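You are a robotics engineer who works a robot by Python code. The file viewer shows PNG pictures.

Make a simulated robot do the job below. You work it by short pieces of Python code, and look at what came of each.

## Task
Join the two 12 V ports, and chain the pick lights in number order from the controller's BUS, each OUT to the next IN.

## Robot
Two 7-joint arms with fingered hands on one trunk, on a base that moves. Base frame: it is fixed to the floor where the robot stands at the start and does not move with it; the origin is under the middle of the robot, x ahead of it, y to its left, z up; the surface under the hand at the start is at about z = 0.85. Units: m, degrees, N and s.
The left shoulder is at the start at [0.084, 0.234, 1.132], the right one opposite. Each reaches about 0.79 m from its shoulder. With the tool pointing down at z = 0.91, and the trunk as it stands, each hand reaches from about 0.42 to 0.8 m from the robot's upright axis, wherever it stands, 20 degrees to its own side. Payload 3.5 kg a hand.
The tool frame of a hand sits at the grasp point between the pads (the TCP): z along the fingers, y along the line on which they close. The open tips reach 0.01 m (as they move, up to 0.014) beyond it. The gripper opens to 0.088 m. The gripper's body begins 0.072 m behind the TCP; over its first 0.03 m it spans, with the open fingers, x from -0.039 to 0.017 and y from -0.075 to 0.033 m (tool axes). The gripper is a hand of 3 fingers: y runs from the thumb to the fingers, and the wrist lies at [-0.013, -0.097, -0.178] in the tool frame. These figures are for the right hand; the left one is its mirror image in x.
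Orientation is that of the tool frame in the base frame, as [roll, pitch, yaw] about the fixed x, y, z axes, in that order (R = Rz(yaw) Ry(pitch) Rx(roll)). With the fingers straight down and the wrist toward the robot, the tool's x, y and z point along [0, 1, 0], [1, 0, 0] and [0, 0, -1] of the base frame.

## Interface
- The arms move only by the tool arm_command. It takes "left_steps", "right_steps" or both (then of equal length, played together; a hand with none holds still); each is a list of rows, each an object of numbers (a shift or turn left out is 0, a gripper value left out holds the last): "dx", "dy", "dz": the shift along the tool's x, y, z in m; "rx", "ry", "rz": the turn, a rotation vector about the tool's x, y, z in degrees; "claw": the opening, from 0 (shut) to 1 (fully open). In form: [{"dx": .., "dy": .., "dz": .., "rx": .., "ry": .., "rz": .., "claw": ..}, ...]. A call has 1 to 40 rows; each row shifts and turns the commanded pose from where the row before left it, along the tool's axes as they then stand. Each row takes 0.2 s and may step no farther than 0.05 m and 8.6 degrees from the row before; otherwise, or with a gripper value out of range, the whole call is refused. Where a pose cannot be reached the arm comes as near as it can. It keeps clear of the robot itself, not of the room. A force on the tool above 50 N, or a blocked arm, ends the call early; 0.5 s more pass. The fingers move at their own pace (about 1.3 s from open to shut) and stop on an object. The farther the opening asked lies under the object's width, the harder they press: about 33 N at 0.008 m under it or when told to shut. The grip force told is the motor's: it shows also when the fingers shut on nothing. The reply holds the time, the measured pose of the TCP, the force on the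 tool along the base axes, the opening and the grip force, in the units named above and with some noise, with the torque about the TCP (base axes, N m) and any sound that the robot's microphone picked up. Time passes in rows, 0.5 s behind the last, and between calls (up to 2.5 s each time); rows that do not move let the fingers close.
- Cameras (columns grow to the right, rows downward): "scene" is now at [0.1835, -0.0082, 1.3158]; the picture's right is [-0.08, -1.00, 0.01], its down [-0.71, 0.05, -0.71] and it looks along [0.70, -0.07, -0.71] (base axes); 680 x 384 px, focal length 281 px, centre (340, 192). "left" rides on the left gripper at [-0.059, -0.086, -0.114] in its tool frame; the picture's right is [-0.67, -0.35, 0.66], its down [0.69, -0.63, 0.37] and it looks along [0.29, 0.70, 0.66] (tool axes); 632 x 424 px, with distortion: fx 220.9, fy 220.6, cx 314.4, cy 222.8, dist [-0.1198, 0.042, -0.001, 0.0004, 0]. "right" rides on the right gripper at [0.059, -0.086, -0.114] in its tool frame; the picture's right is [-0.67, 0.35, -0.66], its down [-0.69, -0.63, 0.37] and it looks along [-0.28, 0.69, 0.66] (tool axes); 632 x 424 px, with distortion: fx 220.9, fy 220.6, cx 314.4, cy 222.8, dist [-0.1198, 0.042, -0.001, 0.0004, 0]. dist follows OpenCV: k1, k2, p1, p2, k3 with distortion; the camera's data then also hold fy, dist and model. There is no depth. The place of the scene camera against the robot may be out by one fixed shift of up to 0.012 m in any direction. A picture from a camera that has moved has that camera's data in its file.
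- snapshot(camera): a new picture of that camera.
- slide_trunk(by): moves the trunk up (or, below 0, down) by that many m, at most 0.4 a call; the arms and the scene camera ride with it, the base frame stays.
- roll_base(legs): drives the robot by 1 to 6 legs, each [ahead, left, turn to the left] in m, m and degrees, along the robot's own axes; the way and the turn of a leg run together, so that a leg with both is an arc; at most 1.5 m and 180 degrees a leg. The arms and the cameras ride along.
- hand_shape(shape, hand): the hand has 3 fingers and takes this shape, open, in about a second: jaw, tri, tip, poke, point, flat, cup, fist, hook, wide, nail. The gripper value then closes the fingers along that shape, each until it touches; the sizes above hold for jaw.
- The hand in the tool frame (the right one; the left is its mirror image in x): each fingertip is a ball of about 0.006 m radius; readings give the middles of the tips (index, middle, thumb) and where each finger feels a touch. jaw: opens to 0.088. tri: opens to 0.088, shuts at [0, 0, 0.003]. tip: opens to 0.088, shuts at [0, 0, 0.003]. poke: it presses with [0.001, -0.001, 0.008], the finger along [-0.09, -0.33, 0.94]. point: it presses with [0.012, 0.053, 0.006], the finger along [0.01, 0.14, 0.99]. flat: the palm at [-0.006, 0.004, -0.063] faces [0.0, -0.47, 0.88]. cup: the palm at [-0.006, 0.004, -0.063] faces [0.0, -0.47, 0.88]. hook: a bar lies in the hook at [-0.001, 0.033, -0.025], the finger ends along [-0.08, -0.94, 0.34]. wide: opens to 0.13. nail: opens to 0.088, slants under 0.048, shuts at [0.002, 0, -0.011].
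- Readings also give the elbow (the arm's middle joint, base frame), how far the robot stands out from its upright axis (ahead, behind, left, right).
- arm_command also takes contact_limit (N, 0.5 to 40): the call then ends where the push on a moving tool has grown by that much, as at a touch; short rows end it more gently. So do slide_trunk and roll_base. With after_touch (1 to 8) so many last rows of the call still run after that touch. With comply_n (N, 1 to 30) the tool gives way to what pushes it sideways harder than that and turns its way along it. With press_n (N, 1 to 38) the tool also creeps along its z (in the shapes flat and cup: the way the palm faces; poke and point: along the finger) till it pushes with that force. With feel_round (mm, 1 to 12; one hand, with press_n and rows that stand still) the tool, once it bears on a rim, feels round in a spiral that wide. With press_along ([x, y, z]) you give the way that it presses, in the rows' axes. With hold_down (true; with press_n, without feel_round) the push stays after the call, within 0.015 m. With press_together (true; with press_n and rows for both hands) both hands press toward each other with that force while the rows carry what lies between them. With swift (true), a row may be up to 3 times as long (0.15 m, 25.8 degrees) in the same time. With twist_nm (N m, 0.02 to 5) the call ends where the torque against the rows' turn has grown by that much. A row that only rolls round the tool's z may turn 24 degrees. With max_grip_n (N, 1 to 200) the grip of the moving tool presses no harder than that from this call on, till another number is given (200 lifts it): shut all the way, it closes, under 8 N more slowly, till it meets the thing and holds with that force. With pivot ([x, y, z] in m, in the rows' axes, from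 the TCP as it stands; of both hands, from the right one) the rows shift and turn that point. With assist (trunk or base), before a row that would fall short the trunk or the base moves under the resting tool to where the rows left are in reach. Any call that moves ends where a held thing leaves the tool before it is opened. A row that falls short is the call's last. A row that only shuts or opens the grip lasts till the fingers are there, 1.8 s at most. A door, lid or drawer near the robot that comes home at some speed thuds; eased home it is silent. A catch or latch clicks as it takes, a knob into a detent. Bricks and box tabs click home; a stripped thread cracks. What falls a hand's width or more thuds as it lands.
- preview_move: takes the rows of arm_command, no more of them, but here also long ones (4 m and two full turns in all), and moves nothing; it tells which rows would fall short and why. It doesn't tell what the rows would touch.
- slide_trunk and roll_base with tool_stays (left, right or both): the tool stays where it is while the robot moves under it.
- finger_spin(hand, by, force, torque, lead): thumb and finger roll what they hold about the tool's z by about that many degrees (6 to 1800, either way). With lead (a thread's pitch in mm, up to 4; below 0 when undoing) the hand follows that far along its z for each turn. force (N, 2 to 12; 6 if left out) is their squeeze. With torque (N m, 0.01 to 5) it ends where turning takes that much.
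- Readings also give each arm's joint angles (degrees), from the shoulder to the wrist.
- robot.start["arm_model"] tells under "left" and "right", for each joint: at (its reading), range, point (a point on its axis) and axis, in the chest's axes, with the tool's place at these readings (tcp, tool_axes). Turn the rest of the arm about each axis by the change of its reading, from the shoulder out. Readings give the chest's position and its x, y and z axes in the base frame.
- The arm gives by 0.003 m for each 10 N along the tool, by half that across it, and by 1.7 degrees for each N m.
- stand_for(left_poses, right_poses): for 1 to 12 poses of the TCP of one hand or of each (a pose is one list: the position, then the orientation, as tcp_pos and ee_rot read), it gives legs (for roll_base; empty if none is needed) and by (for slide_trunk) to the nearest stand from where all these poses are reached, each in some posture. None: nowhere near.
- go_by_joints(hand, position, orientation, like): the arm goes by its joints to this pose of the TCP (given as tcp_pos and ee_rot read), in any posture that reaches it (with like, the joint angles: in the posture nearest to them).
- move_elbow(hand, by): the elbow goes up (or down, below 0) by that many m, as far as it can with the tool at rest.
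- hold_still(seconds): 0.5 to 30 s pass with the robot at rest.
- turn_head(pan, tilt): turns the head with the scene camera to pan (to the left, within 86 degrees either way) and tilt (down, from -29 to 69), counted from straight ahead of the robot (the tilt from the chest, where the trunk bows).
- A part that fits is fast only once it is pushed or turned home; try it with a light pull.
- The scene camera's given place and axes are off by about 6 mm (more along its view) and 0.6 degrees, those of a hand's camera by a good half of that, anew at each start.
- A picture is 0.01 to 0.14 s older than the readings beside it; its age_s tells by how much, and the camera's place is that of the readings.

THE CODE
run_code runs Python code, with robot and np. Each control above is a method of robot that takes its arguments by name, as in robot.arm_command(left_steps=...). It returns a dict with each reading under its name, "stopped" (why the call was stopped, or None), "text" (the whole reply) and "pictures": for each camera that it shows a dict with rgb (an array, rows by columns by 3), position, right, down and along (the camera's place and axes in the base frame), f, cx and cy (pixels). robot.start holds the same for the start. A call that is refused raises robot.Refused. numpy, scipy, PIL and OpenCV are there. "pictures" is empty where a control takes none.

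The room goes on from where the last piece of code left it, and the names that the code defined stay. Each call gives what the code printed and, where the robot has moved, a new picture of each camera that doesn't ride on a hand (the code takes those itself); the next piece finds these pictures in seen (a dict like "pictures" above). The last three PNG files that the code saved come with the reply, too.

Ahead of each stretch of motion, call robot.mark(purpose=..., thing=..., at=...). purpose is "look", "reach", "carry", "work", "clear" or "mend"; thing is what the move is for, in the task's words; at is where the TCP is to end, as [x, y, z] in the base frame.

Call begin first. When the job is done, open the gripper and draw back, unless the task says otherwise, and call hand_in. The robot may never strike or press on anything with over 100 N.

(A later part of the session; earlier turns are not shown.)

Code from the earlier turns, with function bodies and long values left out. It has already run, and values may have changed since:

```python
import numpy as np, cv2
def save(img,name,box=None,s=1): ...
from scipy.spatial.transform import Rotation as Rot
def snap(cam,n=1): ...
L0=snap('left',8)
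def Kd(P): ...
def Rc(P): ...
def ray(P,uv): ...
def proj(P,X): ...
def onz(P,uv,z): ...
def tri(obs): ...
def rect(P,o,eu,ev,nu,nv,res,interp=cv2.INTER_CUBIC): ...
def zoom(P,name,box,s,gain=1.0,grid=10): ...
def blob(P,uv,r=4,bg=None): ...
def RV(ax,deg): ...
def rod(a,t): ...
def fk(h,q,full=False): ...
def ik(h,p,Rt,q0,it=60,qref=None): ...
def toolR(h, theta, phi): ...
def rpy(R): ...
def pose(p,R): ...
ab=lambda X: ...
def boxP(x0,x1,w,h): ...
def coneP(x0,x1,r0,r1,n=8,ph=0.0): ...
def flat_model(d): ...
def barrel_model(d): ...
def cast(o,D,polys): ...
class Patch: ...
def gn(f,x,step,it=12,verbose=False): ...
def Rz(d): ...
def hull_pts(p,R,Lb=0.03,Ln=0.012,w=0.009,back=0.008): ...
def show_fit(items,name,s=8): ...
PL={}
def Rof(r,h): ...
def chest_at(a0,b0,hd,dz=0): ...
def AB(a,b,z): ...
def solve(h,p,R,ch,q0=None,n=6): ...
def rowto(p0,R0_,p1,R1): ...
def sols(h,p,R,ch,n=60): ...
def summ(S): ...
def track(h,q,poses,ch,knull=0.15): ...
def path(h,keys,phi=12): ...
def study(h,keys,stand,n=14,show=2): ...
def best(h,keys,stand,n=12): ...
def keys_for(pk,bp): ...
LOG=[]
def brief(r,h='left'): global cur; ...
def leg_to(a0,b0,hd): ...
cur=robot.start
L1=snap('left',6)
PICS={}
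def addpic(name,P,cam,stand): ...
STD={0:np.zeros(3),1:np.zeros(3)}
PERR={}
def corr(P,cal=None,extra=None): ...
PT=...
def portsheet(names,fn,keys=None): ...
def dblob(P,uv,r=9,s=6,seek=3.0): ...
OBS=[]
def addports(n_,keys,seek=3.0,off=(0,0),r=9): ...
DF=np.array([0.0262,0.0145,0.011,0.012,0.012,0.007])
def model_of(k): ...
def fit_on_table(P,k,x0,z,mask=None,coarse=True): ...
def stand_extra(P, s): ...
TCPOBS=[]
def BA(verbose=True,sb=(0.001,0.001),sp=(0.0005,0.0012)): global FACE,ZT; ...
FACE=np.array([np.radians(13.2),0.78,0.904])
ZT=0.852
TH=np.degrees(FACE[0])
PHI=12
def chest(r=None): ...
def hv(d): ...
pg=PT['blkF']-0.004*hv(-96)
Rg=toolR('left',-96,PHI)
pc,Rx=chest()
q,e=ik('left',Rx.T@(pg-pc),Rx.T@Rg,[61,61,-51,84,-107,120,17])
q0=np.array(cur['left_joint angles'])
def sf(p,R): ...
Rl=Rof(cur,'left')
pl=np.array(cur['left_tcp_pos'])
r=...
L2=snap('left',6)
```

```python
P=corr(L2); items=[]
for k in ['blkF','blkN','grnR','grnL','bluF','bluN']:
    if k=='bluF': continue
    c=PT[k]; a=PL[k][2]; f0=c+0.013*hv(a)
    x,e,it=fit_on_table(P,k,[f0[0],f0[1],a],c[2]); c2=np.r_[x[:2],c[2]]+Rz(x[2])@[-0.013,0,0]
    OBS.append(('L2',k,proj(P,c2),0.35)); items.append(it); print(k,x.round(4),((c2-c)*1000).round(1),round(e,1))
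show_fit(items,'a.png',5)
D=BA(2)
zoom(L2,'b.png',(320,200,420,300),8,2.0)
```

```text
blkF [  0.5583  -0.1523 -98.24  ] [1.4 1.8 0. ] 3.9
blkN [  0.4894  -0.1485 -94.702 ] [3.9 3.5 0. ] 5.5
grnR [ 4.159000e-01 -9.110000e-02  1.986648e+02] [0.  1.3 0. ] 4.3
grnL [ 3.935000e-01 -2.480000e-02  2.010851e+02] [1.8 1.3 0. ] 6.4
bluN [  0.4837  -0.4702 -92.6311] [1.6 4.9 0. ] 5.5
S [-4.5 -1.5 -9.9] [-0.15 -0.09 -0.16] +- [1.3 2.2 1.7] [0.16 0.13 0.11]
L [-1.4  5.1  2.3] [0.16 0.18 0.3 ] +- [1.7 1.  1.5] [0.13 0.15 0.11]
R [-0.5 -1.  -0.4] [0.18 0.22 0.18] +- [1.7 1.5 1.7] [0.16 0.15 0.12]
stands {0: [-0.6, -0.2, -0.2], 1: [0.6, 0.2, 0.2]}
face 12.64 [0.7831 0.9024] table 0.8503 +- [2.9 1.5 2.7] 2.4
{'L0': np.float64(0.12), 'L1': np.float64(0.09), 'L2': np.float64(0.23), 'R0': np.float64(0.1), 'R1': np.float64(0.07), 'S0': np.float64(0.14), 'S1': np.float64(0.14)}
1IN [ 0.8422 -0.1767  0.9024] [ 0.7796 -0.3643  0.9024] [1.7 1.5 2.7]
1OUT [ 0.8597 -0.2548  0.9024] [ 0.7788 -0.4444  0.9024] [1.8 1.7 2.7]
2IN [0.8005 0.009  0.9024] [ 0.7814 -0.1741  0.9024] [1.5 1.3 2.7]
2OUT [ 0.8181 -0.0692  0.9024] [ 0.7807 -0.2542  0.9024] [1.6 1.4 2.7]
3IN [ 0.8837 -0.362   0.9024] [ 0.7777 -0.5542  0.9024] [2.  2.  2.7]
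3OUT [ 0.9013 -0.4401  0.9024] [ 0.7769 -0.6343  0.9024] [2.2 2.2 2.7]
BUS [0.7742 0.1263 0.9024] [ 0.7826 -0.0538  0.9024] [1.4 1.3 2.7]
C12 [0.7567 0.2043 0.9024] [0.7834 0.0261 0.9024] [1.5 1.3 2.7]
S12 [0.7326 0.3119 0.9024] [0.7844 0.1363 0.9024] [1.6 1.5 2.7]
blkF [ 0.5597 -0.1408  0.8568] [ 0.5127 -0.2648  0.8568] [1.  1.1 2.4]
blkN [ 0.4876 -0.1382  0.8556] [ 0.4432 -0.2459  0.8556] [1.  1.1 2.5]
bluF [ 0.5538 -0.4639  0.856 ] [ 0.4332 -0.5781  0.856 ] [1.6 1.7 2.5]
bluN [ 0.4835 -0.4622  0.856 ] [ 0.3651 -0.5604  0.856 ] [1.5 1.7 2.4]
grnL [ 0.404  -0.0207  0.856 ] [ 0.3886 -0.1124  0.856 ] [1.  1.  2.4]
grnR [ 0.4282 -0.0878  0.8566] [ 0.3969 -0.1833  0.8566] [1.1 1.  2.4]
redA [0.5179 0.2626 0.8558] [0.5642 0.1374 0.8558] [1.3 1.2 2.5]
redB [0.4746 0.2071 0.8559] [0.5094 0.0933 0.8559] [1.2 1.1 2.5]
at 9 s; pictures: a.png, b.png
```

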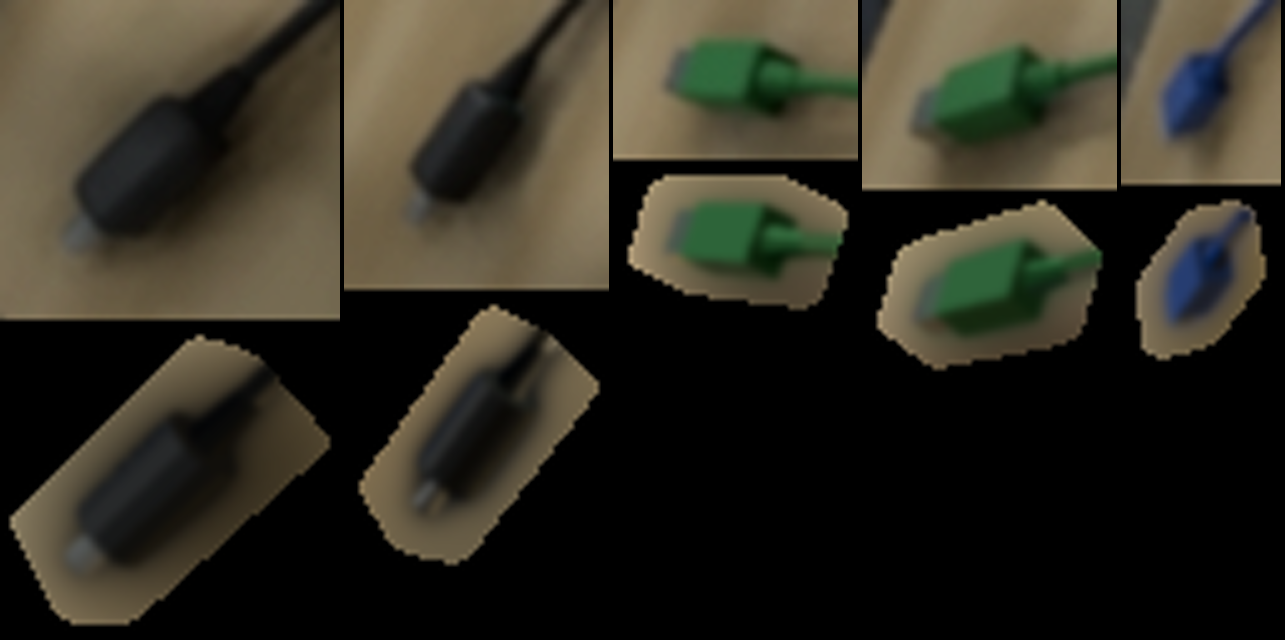

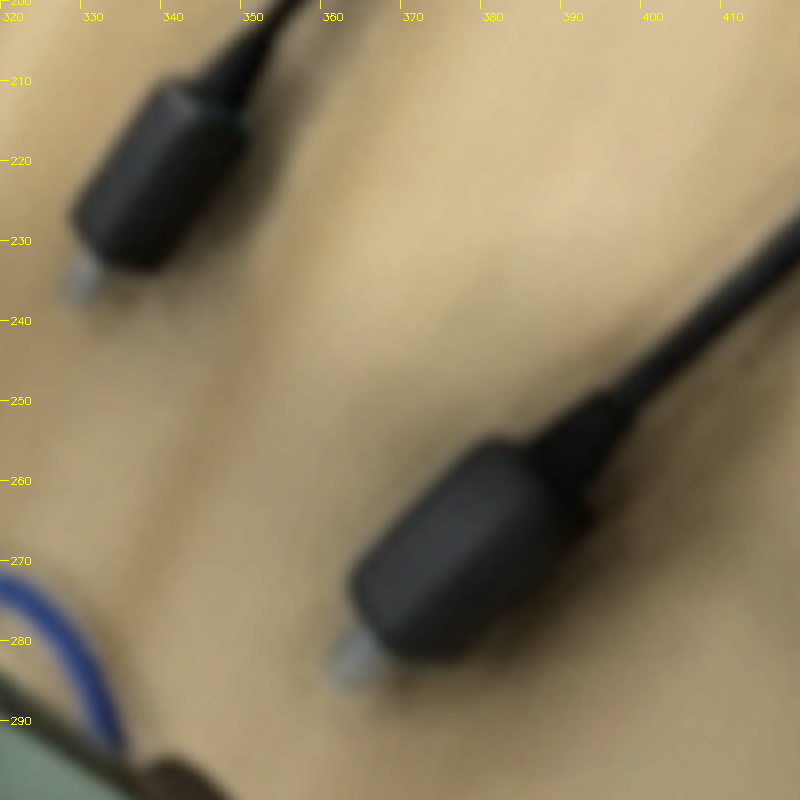

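```python
def barrel_model(d):
    Lb,Wb,Hb,Ln,Dn,c=d; s=0.7071; e=(Wb+Hb)/2*s-c*s
    body=np.vstack([boxP(-Lb,0,Wb,Hb),[[0,s,s,e],[0,-s,s,e],[0,s,-s,e],[0,-s,-s,e]]])
    return [body,coneP(0,Ln,Dn/2,Dn/2,8),coneP(-Lb-0.012,-Lb,0.0021,0.0032,6),coneP(-Lb-0.03,-Lb-0.012,0.0017,0.0017,4)]
def _res(s,p,R,polys,ret=False):
    lab,n=cast((s.P['position']-p)@R,s.D@R,polys); lab=lab.reshape(s.h*s.ss,s.w*s.ss); cols=[]
    def dn(a): return cv2.GaussianBlur(cv2.resize(a.astype(np.float32),(s.w,s.h),interpolation=cv2.INTER_AREA),(0,0),s.sig)
    ls=[l for l in np.unique(lab) if l>=0]; offs=np.cumsum([0]+[len(q) for q in polys]); reg=[]
    for j in range(len(polys)):
        mine=[l for l in ls if offs[j]<=l<offs[j+1]]
        if not mine: continue
        cs=[dn(lab==l) for l in mine]; cols.append(sum(cs)); reg.append(0.01); cols+=cs; reg+=[0.15]*len(cs)
    bg=dn(lab<0); yy,xx=np.mgrid[-1:1:s.h*1j,-1:1:s.w*1j]
    ex=[bg,bg*xx,bg*yy,bg*xx*yy,bg*xx*xx,bg*yy*yy]
    if getattr(s,'zt',None) is not None:
        if not hasattr(s,'G'):
            x0,y0,x1,y1=s.box; u,v=np.meshgrid(np.arange(x0,x1),np.arange(y0,y1)); s.G=onz(s.P,np.c_[u.ravel(),v.ravel()],s.zt).reshape(s.h,s.w,3)
        L=(s.G-p)@R; dx=L[...,0]-np.clip(L[...,0],-0.022,-0.003); dy=L[...,1]
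        for sg in (0.007,0.012):
            g=np.exp(-(dx**2+dy**2)/2/sg**2); ex+=[bg*g,bg*g*dy/sg,bg*g*(L[...,0]+0.012)/0.02]
        ex.append(bg*np.exp(-dy**2/2/0.005**2)*np.clip((-L[...,0]-0.02)/0.005,0,1))
    cols+=ex; reg+=[0.01]*len(ex)
    A=np.array(cols).reshape(len(cols),-1).T; mm=s.m.ravel(); y=s.img.reshape(-1,3)
    mu=y[mm].mean(0); c=np.linalg.solve(A[mm].T@A[mm]+np.diag(reg),A[mm].T@(y[mm]-mu))
    if ret: return (A@c+mu).reshape(s.h,s.w,3)
    r=(A[mm]@c-(y[mm]-mu)).ravel()
    return np.r_[r,np.sqrt(np.sum(np.array(reg)[:,None]*c**2))]
Patch.res=_res
def cpic(n_): 
    P=PICS[n_]; return corr(P,None,PERR.get(n_,np.zeros(6))+stand_extra(P,STD.get(P['stand'],np.zeros(3))))
def multi(k,views,d,mk,fixd=False,pitch=True):
    c=PT[k]; a=PL[k][2]; pas=[]
    for n_ in views:
        P=cpic(n_); pa=Patch(P,hull_pts(c+0.012*hv(a),Rz(a),0.026),sig=0.5 if P['cam']=='S' else 0.8,ss=4); pa.zt=ZT; pas.append(pa)
    def un(x):
        dd=d if fixd else x[5:]; R=Rz(x[3])@RV([0,1,0],-x[4]); return x[:3]+R@[dd[0]/2,0,0],R,mk(dd)
    f=lambda x: np.concatenate([pa.res(*un(x))*(0.35 if pa.P['cam']=='S' else 1) for pa in pas])
    x,e=gn(f,np.r_[c,a,0,[] if fixd else d],[2e-4]*3+[0.7,0.7]+([] if fixd else [3e-4]*len(d)),10)
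    print(k,x[:3].round(4),x[3:5].round(1),(x[5:]*1000).round(1),round(e,2))
    return x,[(pa,)+un(x) for pa in pas]
DB=np.array([0.023,0.0125,0.0125,0.0095,0.0055,0.002]); its=[]
for k in ('blkF','blkN'):
    x,it=multi(k,['L2','L1','R0','S0','S1'],DB,barrel_model); its+=it[:2]
for k,v in (('grnL',['L2','R0','S0','S1']),('grnR',['L2','R0','S0','S1']),('bluN',['L1','R1','S0','S1'])):
    x,it=multi(k,v,DF,flat_model); its+=it[:1]
show_fit(its,'a.png',5)
```

```text
blkF [ 0.5589 -0.1417  0.857 ] [-98.2  -0.4] [24.6 11.2 14.4  7.6  5.6  1.7] 3.2
blkN [ 0.4867 -0.139   0.8567] [-95.2   0.4] [25.6 10.7 14.2  7.   5.6  1.3] 3.78
grnL [ 0.4042 -0.0207  0.8572] [202.2  -1.2] [28.  14.2 11.2 11.1 12.4  8.4] 3.39
grnR [ 0.4284 -0.0874  0.8573] [197.5  -3. ] [26.9 14.  11.6 11.3 12.2  9.3] 3.17
bluN [ 0.4834 -0.4623  0.8567] [-93.1   4. ] [26.6 15.  11.  11.2 12.2  7.8] 2.79
at 9 s; pictures: a.png
```

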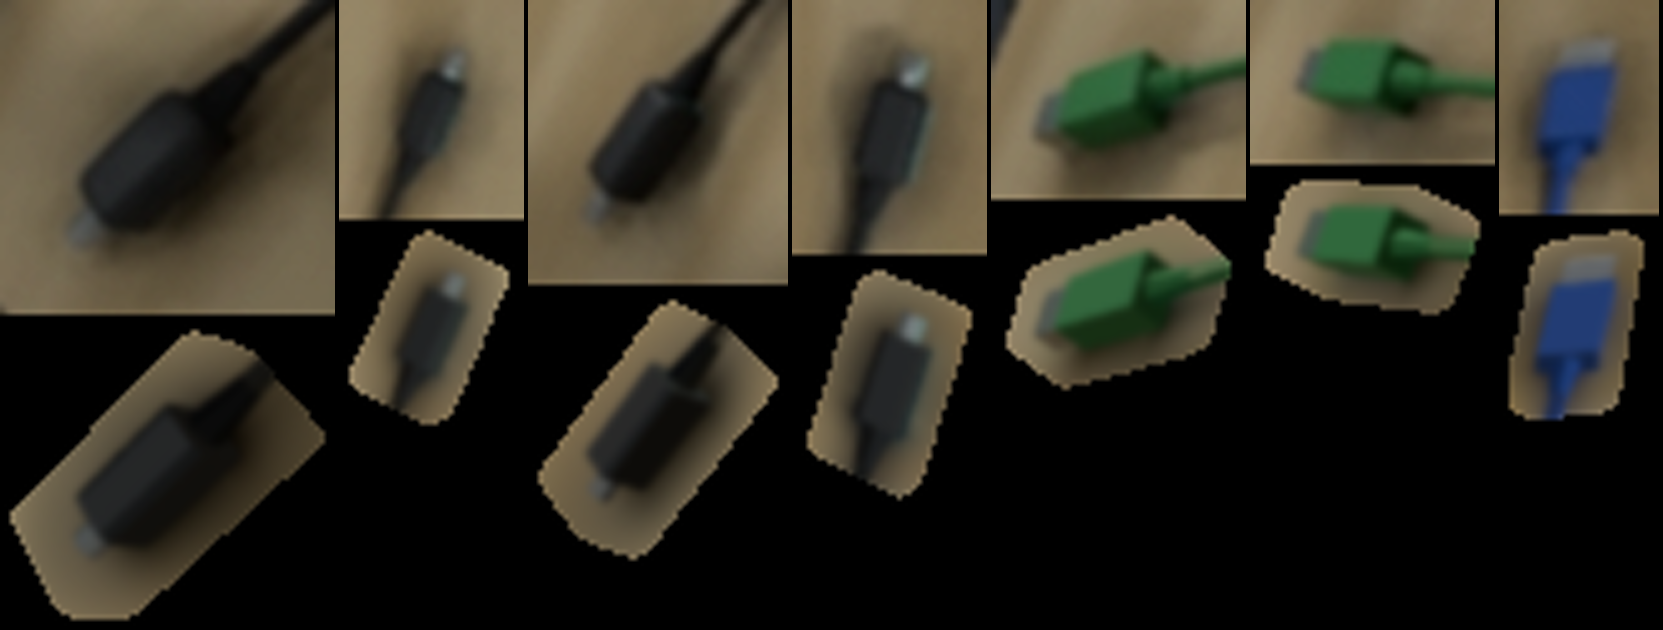

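```python
from scipy.spatial.transform import Slerp
from scipy.interpolate import PchipInterpolator
def now(h='left'): return np.array(cur[h+'_tcp_pos']),Rof(cur,h)
def rows_from(poses,p0,R0_,claws=None):
    rows=[]
    for i,(p,R) in enumerate(poses):
        r=rowto(p0,R0_,p,R)
        if claws is not None and claws[i] is not None: r['claw']=float(claws[i])
        rows.append(r); p0,R0_=np.array(p),R
    return rows
def line(p1,R1=None,n=None,claw=None,v=0.025,w=7.0,start=None,ease=True):
    p0,R0_=start or now(); R1=R0_ if R1 is None else R1; p1=np.array(p1,float)
    ang=np.degrees(Rot.from_matrix(R0_.T@R1).magnitude())
    if n is None: n=max(1,int(np.ceil(max(np.linalg.norm(p1-p0)/v,ang/w)*(1.3 if ease else 1))))
    s=np.arange(1,n+1)/n
    if ease and n>2: s=0.5*s+0.5*(3*s**2-2*s**3)
    sl=Slerp([0,1],Rot.from_matrix([R0_,R1]))
    return rows_from([(p0+(p1-p0)*t,sl(min(t,1)).as_matrix()) for t in s],p0,R0_,None if claw is None else [claw]*n)
c=np.array([0.5589,-0.1415,0.857]); hdg=-97.5
pk=c-0.0045*hv(hdg); Rg=toolR('left',hdg,PHI)
rows=line([pk[0],pk[1],0.874],Rg,n=5,claw=0.34)
r=robot.arm_command(left_steps=rows); brief(r); print(r['left_fingertips'],pk)
L3=snap('left',6); addpic('L3',L3,'L',1)
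zoom(L3,'a.png',(240,180,440,340),5,1.8,grid=20)
```

```text
{'stopped': None, 'time_s': 10.2, 'left_tcp_pos': [0.5592, -0.1357, 0.8744], 'left_ee_rot': [-179.9, -12.1, -97.3], 'left_wrist_force': [0.4, -0.4, 0.0], 'left_ft_torque': [0.01, 0.05, -0.04], 'left_opening': 0.0261, 'left_finger_force': 0.1, 'left_joint angles': [59.1, 66.7, -48.3, 88.6, -104.9, 121.0, 16.4], 'left_elbow': [0.5185, 0.131, 1.066]}
   left joints allow a turn about the tool's z of : [170.0, -140.0]
[[-0.0054, 0.0133, 0.0022], [0.009, 0.0176, 0.0022], [-0.0014, -0.0107, 0.0]] [ 0.55948737 -0.1370385   0.857     ]
at 10 s; pictures: scene, a.png
```

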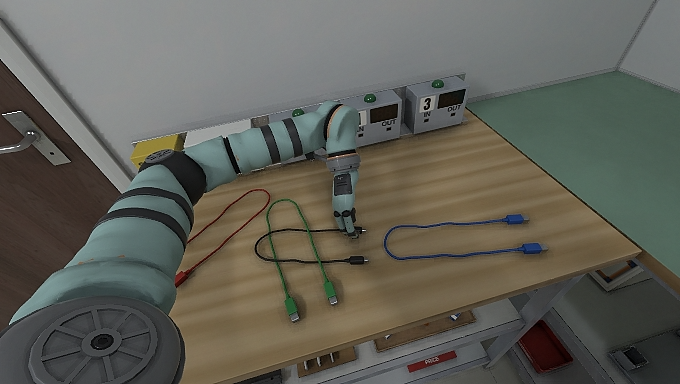

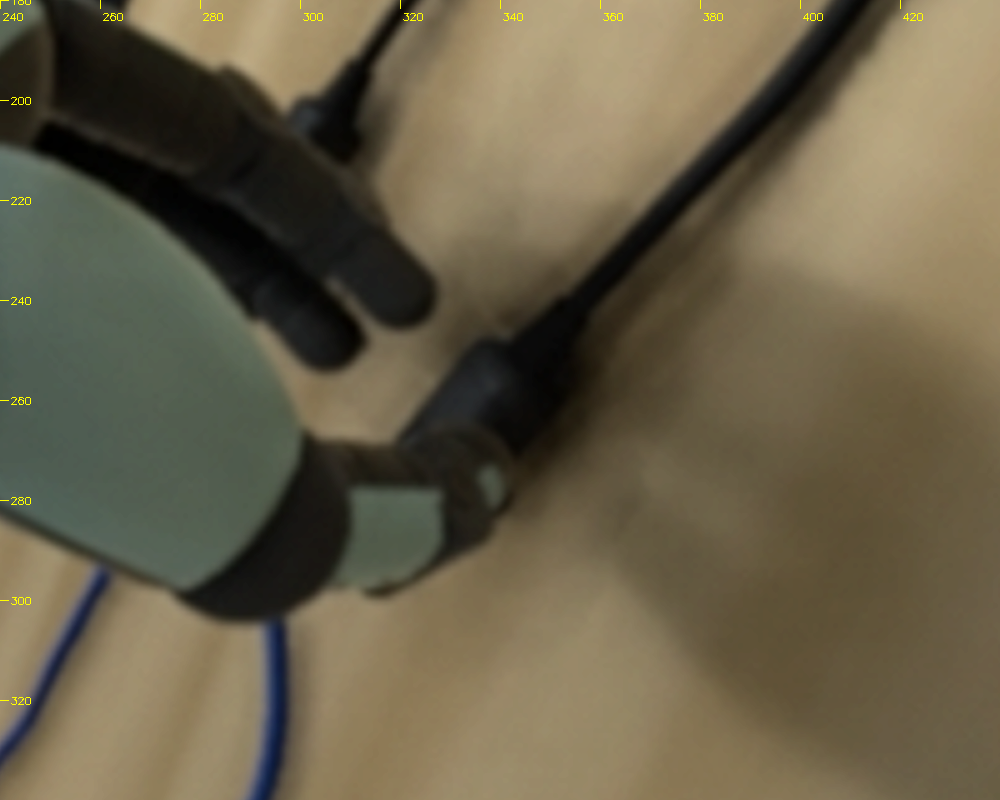

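```python
r=robot.hold_still(seconds=0.5); brief(r); print(r['left_fingertips'])
L3=snap('left',6); addpic('L3',L3,'L',1)
def overlay(P,name,box,s,pts,gain=1.8,rad=None):
    im=zoom(P,None,box,s,gain,grid=20)
    for i,X in enumerate(pts):
        uv=(proj(P,X)-box[:2])*s; cv2.drawMarker(im,tuple(np.round(uv).astype(int)),(255,0,0),0,8)
        if rad and i<3: cv2.circle(im,tuple(np.round(uv).astype(int)),int(rad/np.linalg.norm(X-P['position'])*P['f']*s),(255,255,0),1)
    if name: save(im,name)
    return im
p,R=now(); tips=p+np.array(r['left_fingertips'])@R.T
def wire(P,im,box,s,p0,R0_,x0,x1,w,h,col=(0,255,255)):
    C=np.array([[x,y,z] for x in (x0,x1) for y in (-w/2,w/2) for z in (-h/2,h/2)]); U=np.round((proj(P,p0+C@R0_.T)-box[:2])*s).astype(int)
    for i in range(8):
        for b_ in (1,2,4):
            if i&b_==0: cv2.line(im,tuple(U[i]),tuple(U[i|b_]),col,1)
box=(280,210,380,310); P=corr(L3); im=overlay(P,None,box,9,tips,2.2,0.006); wire(P,im,box,9,c,Rz(hdg),-0.012,0.012,0.012,0.012); save(im,'a.png')
S3=snap('scene',6); addpic('S3',S3,'S',1); box=(325,195,385,250); P=corr(S3); im=overlay(P,None,box,14,tips,1.8,0.006); wire(P,im,box,14,c,Rz(hdg),-0.012,0.012,0.012,0.012); save(im,'b.png')
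```

```text
{'stopped': None, 'time_s': 10.7, 'left_tcp_pos': [0.5599, -0.1371, 0.8733], 'left_ee_rot': [-179.9, -12.1, -97.4], 'left_wrist_force': [0.4, 0.2, 0.9], 'left_ft_torque': [-0.02, 0.04, -0.03], 'left_opening': 0.0303, 'left_finger_force': 0.1, 'left_joint angles': [59.2, 66.6, -48.4, 88.5, -104.9, 121.0, 16.4], 'left_elbow': [0.519, 0.1304, 1.0673]}
   left_mean force : [-0.03, 0.01, -0.42]
   right_mean force : [-0.47, 0.44, 0.19]
[[-0.0051, 0.0204, 0.0024], [0.0091, 0.021, 0.0028], [0.0002, -0.0217, 0.0021]]
at 11 s; pictures: scene, a.png, b.png
```

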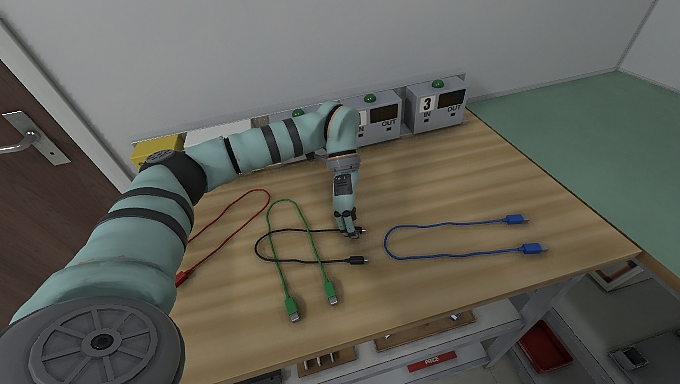

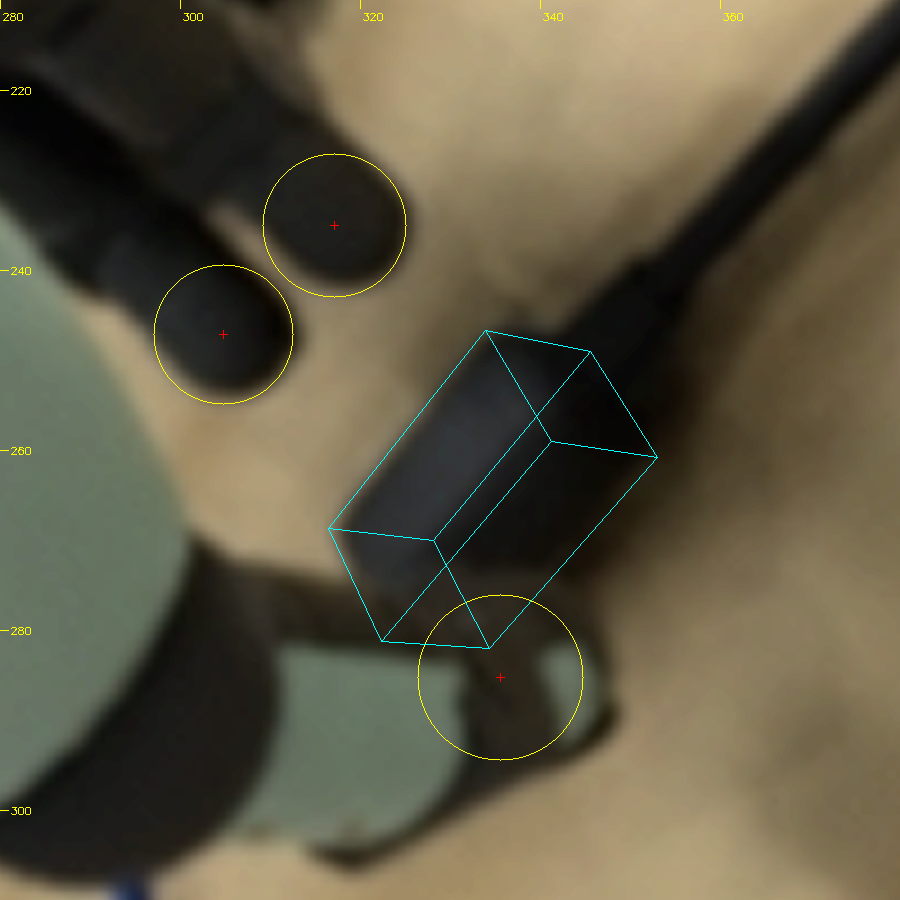

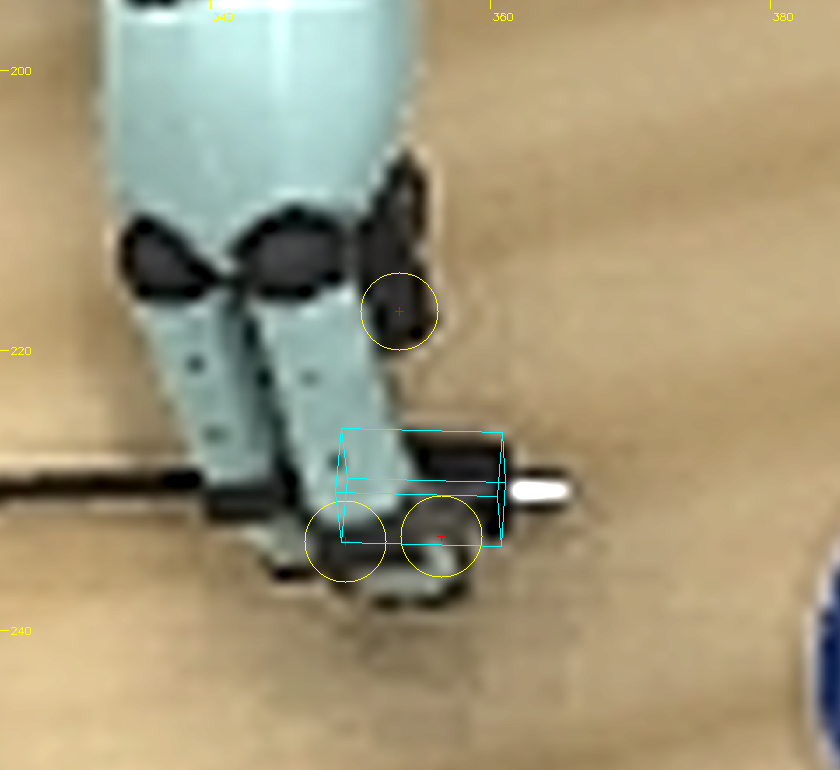

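```python
p,R=now()
rows=line([p[0],p[1],0.8575],R,n=6,ease=False)+rows_from([(p+[0,0,0.001],R)],p,R)
r=robot.arm_command(left_steps=rows,contact_limit=2.5,after_touch=1); brief(r); print(r['left_fingertips'])
```

```text
{'stopped': None, 'time_s': 12.9, 'left_tcp_pos': [0.5611, -0.1348, 0.8621], 'left_ee_rot': [-179.9, -12.1, -97.4], 'left_wrist_force': [0.3, 0.0, 0.7], 'left_ft_torque': [0.05, 0.01, -0.02], 'left_opening': 0.0309, 'left_finger_force': 0.0, 'left_joint angles': [58.4, 65.9, -48.9, 87.7, -105.2, 119.9, 15.9], 'left_elbow': [0.5174, 0.1277, 1.0604]}
   left joints allow a turn about the tool's z of : [170.0, -140.0]
   a touch in row 6; it went on from row 7 : 
[[-0.0051, 0.0203, 0.004], [0.0091, 0.021, 0.0028], [0.0002, -0.0217, 0.0021]]
at 13 s; pictures: scene
```

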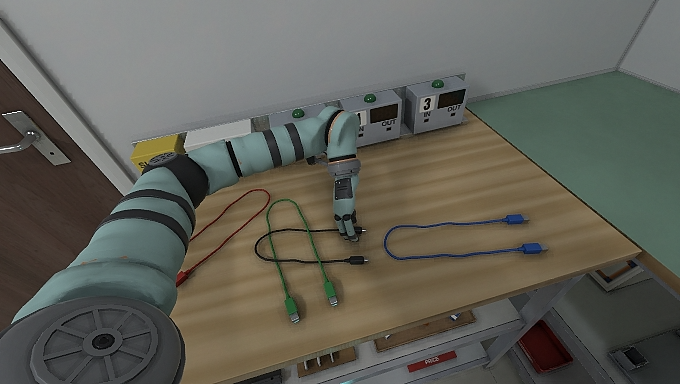

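```python
L4=snap('left',6); addpic('L4',L4,'L',1)
p,R=now(); tips=p+np.array(cur['left_fingertips'])@R.T
for P_,r_ in ((L2,LOG[-4]),(L3,LOG[-2]),(L4,LOG[-1])):
    Rr_=Rof(r_,'left'); print((Rr_.T@(P_['position']-r_['left_tcp_pos'])).round(4),(Rr_.T@Rc(P_)).T.round(4).tolist())
box=(280,210,380,310); P=corr(L4); im=overlay(P,None,box,9,tips,2.5,0.006); wire(P,im,box,9,c,Rz(hdg),-0.012,0.012,0.012,0.012); save(im,'a.png')
S4=snap('scene',6); addpic('S4',S4,'S',1); box=(325,205,385,250); P=corr(S4); im=overlay(P,None,box,14,tips,1.8,0.006); wire(P,im,box,14,c,Rz(hdg),-0.012,0.012,0.012,0.012); save(im,'b.png')
```

```text
[-0.0603 -0.0867 -0.1125] [[-0.6689, -0.3487, 0.6565], [0.6859, -0.63, 0.3642], [0.2866, 0.6939, 0.6605]]
[-0.0612 -0.0862 -0.1137] [[-0.6707, -0.3492, 0.6544], [0.6852, -0.6296, 0.3663], [0.284, 0.694, 0.6615]]
[-0.0588 -0.0857 -0.114 ] [[-0.6697, -0.3488, 0.6556], [0.6859, -0.629, 0.3659], [0.2848, 0.6947, 0.6605]]
at 13 s; pictures: a.png, b.png
```

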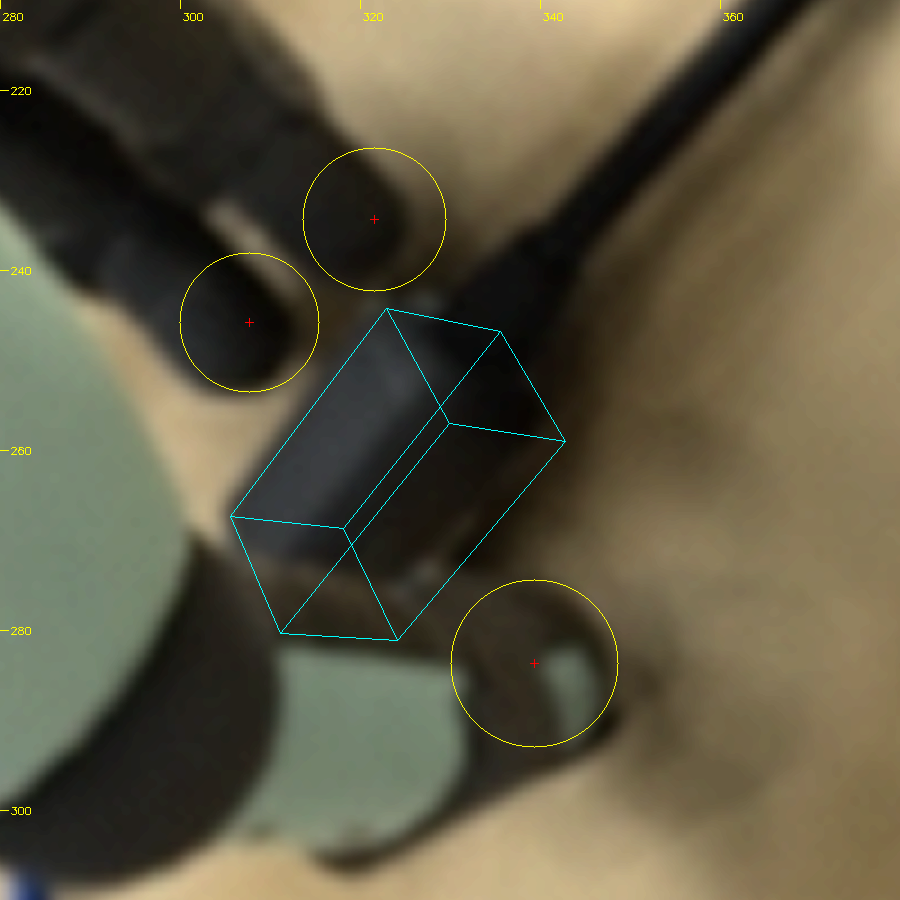

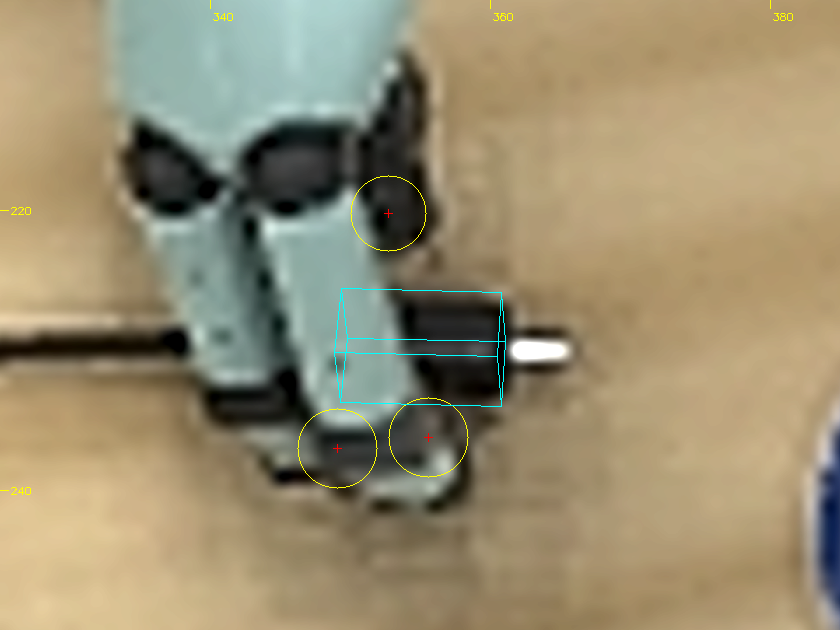

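```python
CT=[]
def addct(P,r):
    Rr_=Rof(r,'left'); CT.append((Rr_.T@(P['position']-r['left_tcp_pos']),Rr_.T@Rc(P)))
for P_,r_ in ((L0,robot.start),(L1,LOG[1]),(L2,LOG[-4]),(L3,LOG[-2]),(L4,LOG[-1])): addct(P_,r_)
def ct():
    t=np.mean([a for a,b in CT],0); t=np.clip(t,np.array([-0.059,-0.086,-0.114])-0.0005,np.array([-0.059,-0.086,-0.114])+0.0005)
    return t,Rot.from_matrix([b for a,b in CT]).mean().as_matrix()
def tool_of(P):
    t,Q=ct(); R=Rc(P)@Q.T; return P['position']-R@t,R
print(np.array([a for a,b in CT]).round(4),ct()[0])
for P_ in (L2,L3,L4): p,R=tool_of(P_); print(p.round(4),rpy(R).round(2))
p,R=tool_of(L3)
TCPOBS[:]=[('L3',p+R@np.array([-0.0051,0.0204,0.0024]),np.array([318.4,234.8]),0.8),('L3',p+R@np.array([0.0091,0.021,0.0028]),np.array([306.2,246.7]),0.8)]
OBS[:]=[o for o in OBS if not(o[0]=='L2' and o[1]=='blkN')]
DB=np.array([0.0245,0.012,0.0125,0.0085,0.0055,0.0018]); DF=np.array([0.027,0.0142,0.0113,0.0113,0.012,0.008])
ZT0=(0.8503,0.0008)
D=BA(1); print(D['tips'])
p,R=tool_of(L4); print('plug centre rel TCP (along,left,up)',((PT['blkF']-p)@Rz(hdg)).round(4))
box=(280,210,380,310); P=cpic('L4'); im=overlay(P,None,box,9,p+np.array(cur['left_fingertips'])@R.T,2.5,0.0055); wire(P,im,box,9,PT['blkF'],Rz(hdg),-0.012,0.012,0.012,0.012); save(im,'a.png')
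```

```text
[[-0.0594 -0.0847 -0.1129]
 [-0.0596 -0.0856 -0.1138]
 [-0.0603 -0.0867 -0.1125]
 [-0.0612 -0.0862 -0.1137]
 [-0.0588 -0.0857 -0.114 ]] [-0.0595     -0.08578707 -0.1135    ]
[ 0.5589 -0.1384  0.9248] [-179.94  -11.78  -96.02]
[ 0.5607 -0.1353  0.8729] [-179.83  -12.    -97.46]
[ 0.5609 -0.1353  0.8627] [-179.88  -12.08  -97.47]
S [-4.6 -1.8 -9.6] [-0.19 -0.06 -0.14] +- [1.3 1.6 1.3] [0.16 0.13 0.11]
L [-1.   4.6  2.5] [0.13 0.2  0.34] +- [0.6 0.5 0.9] [0.13 0.14 0.1 ]
R [-0.6 -1.  -0.2] [0.14 0.2  0.18] +- [1.5 1.2 1.1] [0.15 0.15 0.12]
stands {0: [-0.6, -0.2, -0.3], 1: [0.6, 0.2, 0.2]}
face 12.6 [0.7828 0.9022] table 0.8503 +- [2.8 1.5 1.3] 0.7
{'L0': np.float64(0.12), 'L1': np.float64(0.06), 'L2': np.float64(0.09), 'R0': np.float64(0.1), 'R1': np.float64(0.07), 'S0': np.float64(0.14), 'S1': np.float64(0.14), 'tips': np.float64(0.26)}
1IN [ 0.8417 -0.1768  0.9022] [ 0.779  -0.3644  0.9022] [1.6 1.4 1.3]
1OUT [ 0.8591 -0.255   0.9022] [ 0.7782 -0.4444  0.9022] [1.8 1.6 1.3]
2IN [0.8002 0.0086 0.9022] [ 0.781  -0.1743  0.9022] [1.4 1.3 1.3]
2OUT [ 0.8177 -0.0695  0.9022] [ 0.7802 -0.2544  0.9022] [1.5 1.3 1.3]
3IN [ 0.883  -0.362   0.9022] [ 0.777  -0.5541  0.9022] [2.  1.8 1.3]
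3OUT [ 0.9005 -0.4401  0.9023] [ 0.7762 -0.6341  0.9023] [2.1 2.  1.3]
BUS [0.774  0.1259 0.9022] [ 0.7823 -0.0541  0.9022] [1.4 1.3 1.3]
C12 [0.7566 0.2039 0.9023] [0.7831 0.0257 0.9023] [1.5 1.3 1.3]
S12 [0.7325 0.3113 0.9023] [0.7843 0.1358 0.9023] [1.6 1.5 1.3]
[array([ 0.23748069, -0.44682959]), array([-0.0459388 , -0.14923439])]
plug centre rel TCP (along,left,up) [ 0.0056 -0.0007 -0.0061]
at 13 s; pictures: a.png
```

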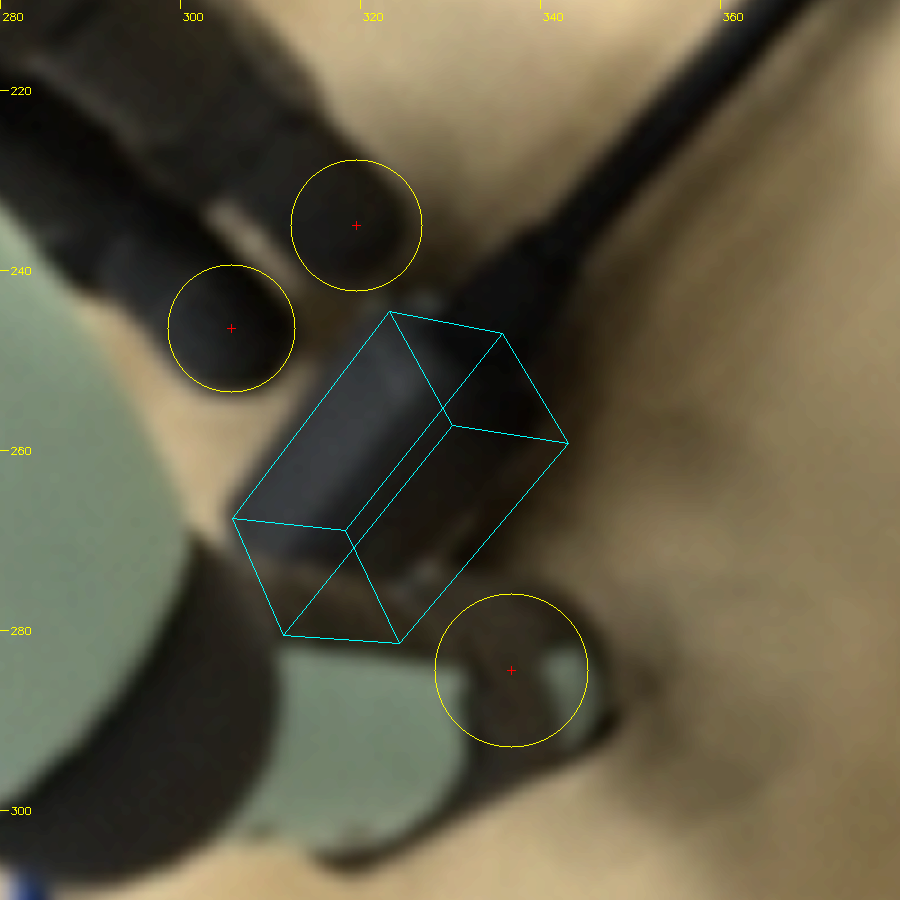

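```python
p,R=tool_of(L4)
p1=p+0.001*hv(hdg)+[0,0,-0.0012]
rows=rows_from([(p1,R)]*5,p,R,[0.27,0.21,0.16,0.1,0.0])
r=robot.arm_command(left_steps=rows,max_grip_n=25); brief(r); print(r['left_fingertips'])
def look(name,stand=1,n=6):
    global TP,TR
    P=snap('left',n); addpic('L'+name,P,'L',stand); addct(P,cur); S=snap('scene',n); addpic('S'+name,S,'S',stand)
    TP,TR=tool_of(P); print('tool',TP.round(4),rpy(TR).round(2)); return P,S
L5,S5=look('5'); p,R=TP,TR; tips=p+np.array(cur['left_fingertips'])@R.T
box=(280,210,380,310); P=cpic('L5'); im=overlay(P,None,box,9,tips,2.5,0.0055); wire(P,im,box,9,PT['blkF'],Rz(hdg),-0.012,0.012,0.012,0.012); save(im,'a.png')
box=(325,205,385,250); P=cpic('S5'); im=overlay(P,None,box,14,tips,1.8,0.006); wire(P,im,box,14,PT['blkF'],Rz(hdg),-0.012,0.012,0.012,0.012); save(im,'b.png')
```

```text
{'stopped': None, 'time_s': 14.9, 'left_tcp_pos': [0.5605, -0.1357, 0.8616], 'left_ee_rot': [-179.9, -12.1, -97.4], 'left_wrist_force': [0.5, -0.4, 0.2], 'left_ft_torque': [0.01, -0.02, 0.03], 'left_opening': 0.0137, 'left_finger_force': 25.1, 'left_joint angles': [58.3, 65.9, -48.9, 87.8, -105.2, 119.8, 16.1], 'left_elbow': [0.5192, 0.13, 1.0618]}
   left_mean force : [-0.11, -0.2, 0.2]
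   left_touch : [[-0.0014, 0.0092, 0.0023], [0.0075, 0.0075, 0.0018], [0.0002, -0.0058, 0.0018]]
   right_mean force : [-0.31, -0.08, -0.07]
   left joints allow a turn about the tool's z of : [170.0, -140.0]
[[-0.0004, 0.012, 0.0019], [0.0093, 0.0111, 0.0027], [-0.001, -0.0087, 0.0016]]
tool [ 0.5611 -0.1369  0.8614] [-179.86  -12.07  -97.44]
at 15 s; pictures: scene, a.png, b.png
```

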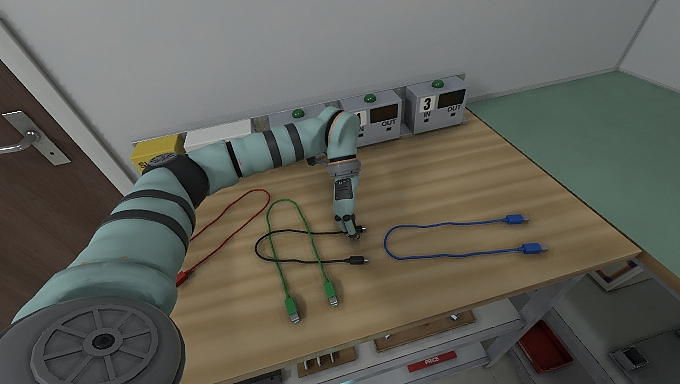

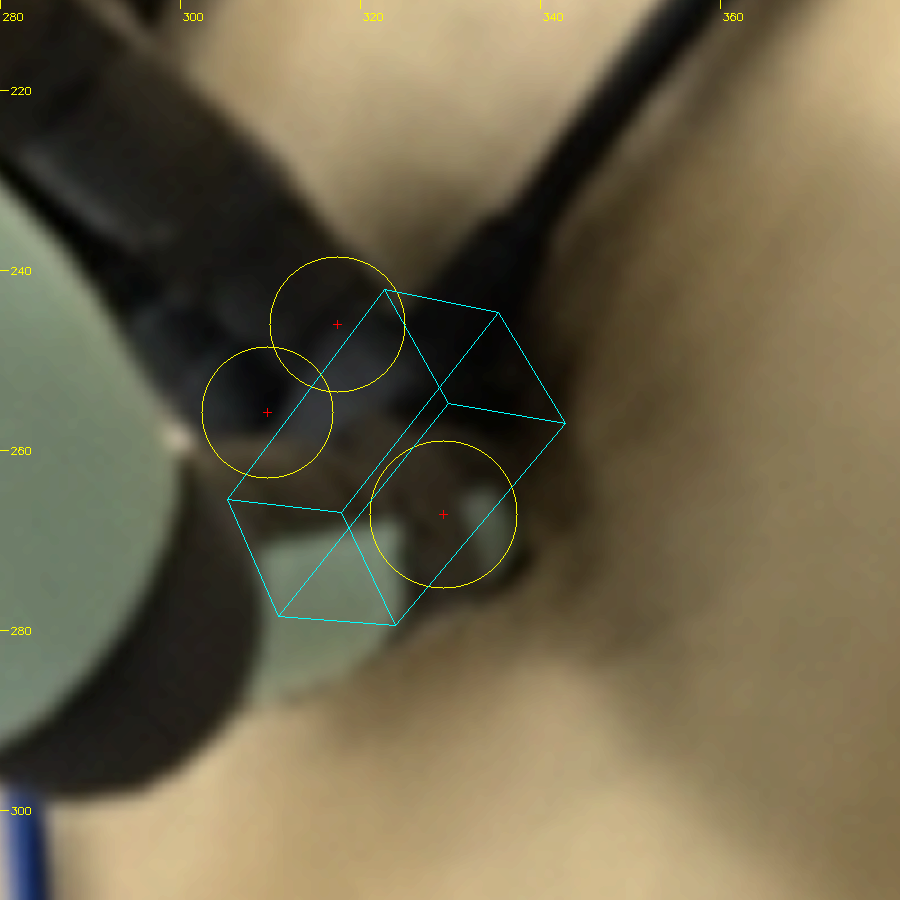

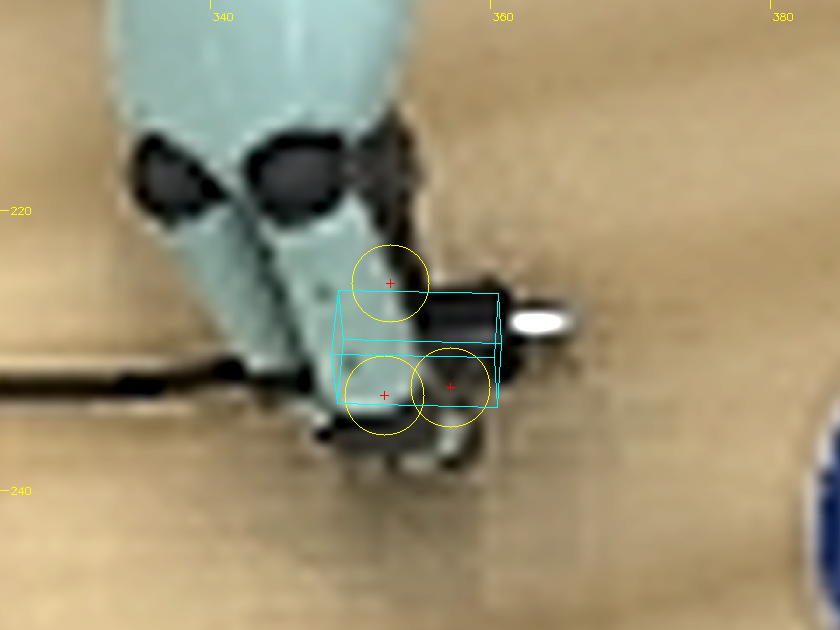

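```python
th=np.radians(TH); nv=hv(TH); tv=hv(TH+90)   # panel frame now from the adjustment
def keyof(p,R):
    f=R[:,0]; return np.array([p@nv,p@tv,p[2],(np.degrees(np.arctan2(f[1],f[0]))-TH+180)%360-180])
def spline(keys,p0,R0_,v=0.03,w=7.0,phi=None,claws=None,nmax=40,Rend=None):
    # keys: (a,b,z,heading of tool x against the panel normal); smooth path with gentle start and stop
    phi=PHI if phi is None else phi
    k0=keyof(p0,R0_); K=np.array(keys,float); k0[3]+=360*np.round((K[0,3]-k0[3])/360); K=np.vstack([k0,K])
    d=np.maximum(np.linalg.norm(np.diff(K[:,:3],axis=0),axis=1)/v,np.abs(np.diff(K[:,3]))/w); d=np.maximum(d,0.5)
    t=np.r_[0,np.cumsum(d)]; f=PchipInterpolator(t,K); n=int(np.ceil(t[-1]+3))
    sp=np.minimum(1,np.minimum(np.arange(n)+0.8,n-np.arange(n)-0.2)/2.6); s=np.cumsum(sp)/sp.sum()*t[-1]
    E0=Rot.from_matrix(toolR('left',TH+k0[3],phi).T@R0_).as_rotvec()
    E1=np.zeros(3) if Rend is None else Rot.from_matrix(toolR('left',TH+K[-1,3],phi).T@Rend).as_rotvec()
    ps=[(AB(*k[:3]),toolR('left',TH+k[3],phi)@Rot.from_rotvec(E0+(E1-E0)*u/t[-1]).as_matrix()) for k,u in zip(f(s),s)]
    cl=None if claws is None else np.interp(s,t,claws)
    rows=rows_from(ps,p0,R0_,cl)
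    mx=max(np.linalg.norm([r['dx'],r['dy'],r['dz']]) for r in rows); ma=max(np.linalg.norm([r['rx'],r['ry'],r['rz']]) for r in rows)
    if mx>0.049 or ma>8.5: return spline(keys,p0,R0_,v*0.92,w*0.92,phi,claws,nmax,Rend)
    return rows
def prev(rows):
    t=robot.preview_move(left_steps=rows)['text'].split('\n')[0]; print(len(rows),'rows:',t); return t.startswith('every row')
print(keyof(TP,TR))
k1=[(0.517,-0.275,0.882,-108),(0.53,-0.36,0.895,-90),(0.55,-0.45,0.915,-62)]
k2=[(0.62,-0.36,0.95,-42),(0.66,-0.18,0.95,-22),(0.68,-0.02,0.93,-11),(0.70,0.025,0.915,-10),(0.765,0.025,0.906,-10)]
rows=spline(k1,TP,TR,v=0.025); ok=prev(rows); prev(spline(k1+k2,TP,TR,v=0.04))
if ok:
    robot.mark(purpose='carry',thing='black 12 V cable, first plug, out from under the green cable and to the controller 12 V port',at=[float(v) for v in PT['C12']-0.017*nv])
    r=robot.arm_command(left_steps=rows); brief(r); print(r['left_fingertips'])
    L6,S6=look('6'); zoom(L6,'a.png',(0,0,632,424),2,1.6,grid=50); zoom(S6,'b.png',(220,140,520,340),4,1.4,grid=20)
```

```text
[   0.51763324   -0.25607158    0.86135129 -110.05009587]
12 rows: every row is in reach
25 rows: every row is in reach
{'stopped': None, 'time_s': 18.3, 'left_tcp_pos': [0.6342, -0.3187, 0.9155], 'left_ee_rot': [179.6, -12.0, -49.4], 'left_wrist_force': [0.7, -0.3, -0.3], 'left_ft_torque': [-0.02, -0.01, -0.01], 'left_opening': 0.0122, 'left_finger_force': 25.1, 'left_joint angles': [72.3, 42.8, -38.6, 60.8, -111.9, 100.4, 66.3], 'left_elbow': [0.524, -0.0044, 1.0531]}
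   left_touch : [[-0.0046, 0.0089, 0.002], [0.0102, 0.0092, 0.0021], [0.0004, -0.0055, 0.0013]]
   left joints allow a turn about the tool's z of : [50.0, -80.0]
[[-0.0043, 0.0099, 0.0028], [0.0098, 0.011, 0.001], [0.001, -0.009, 0.0013]]
tool [ 0.6345 -0.3194  0.9165] [179.62 -11.92 -49.47]
at 18 s; pictures: scene, a.png, b.png
```

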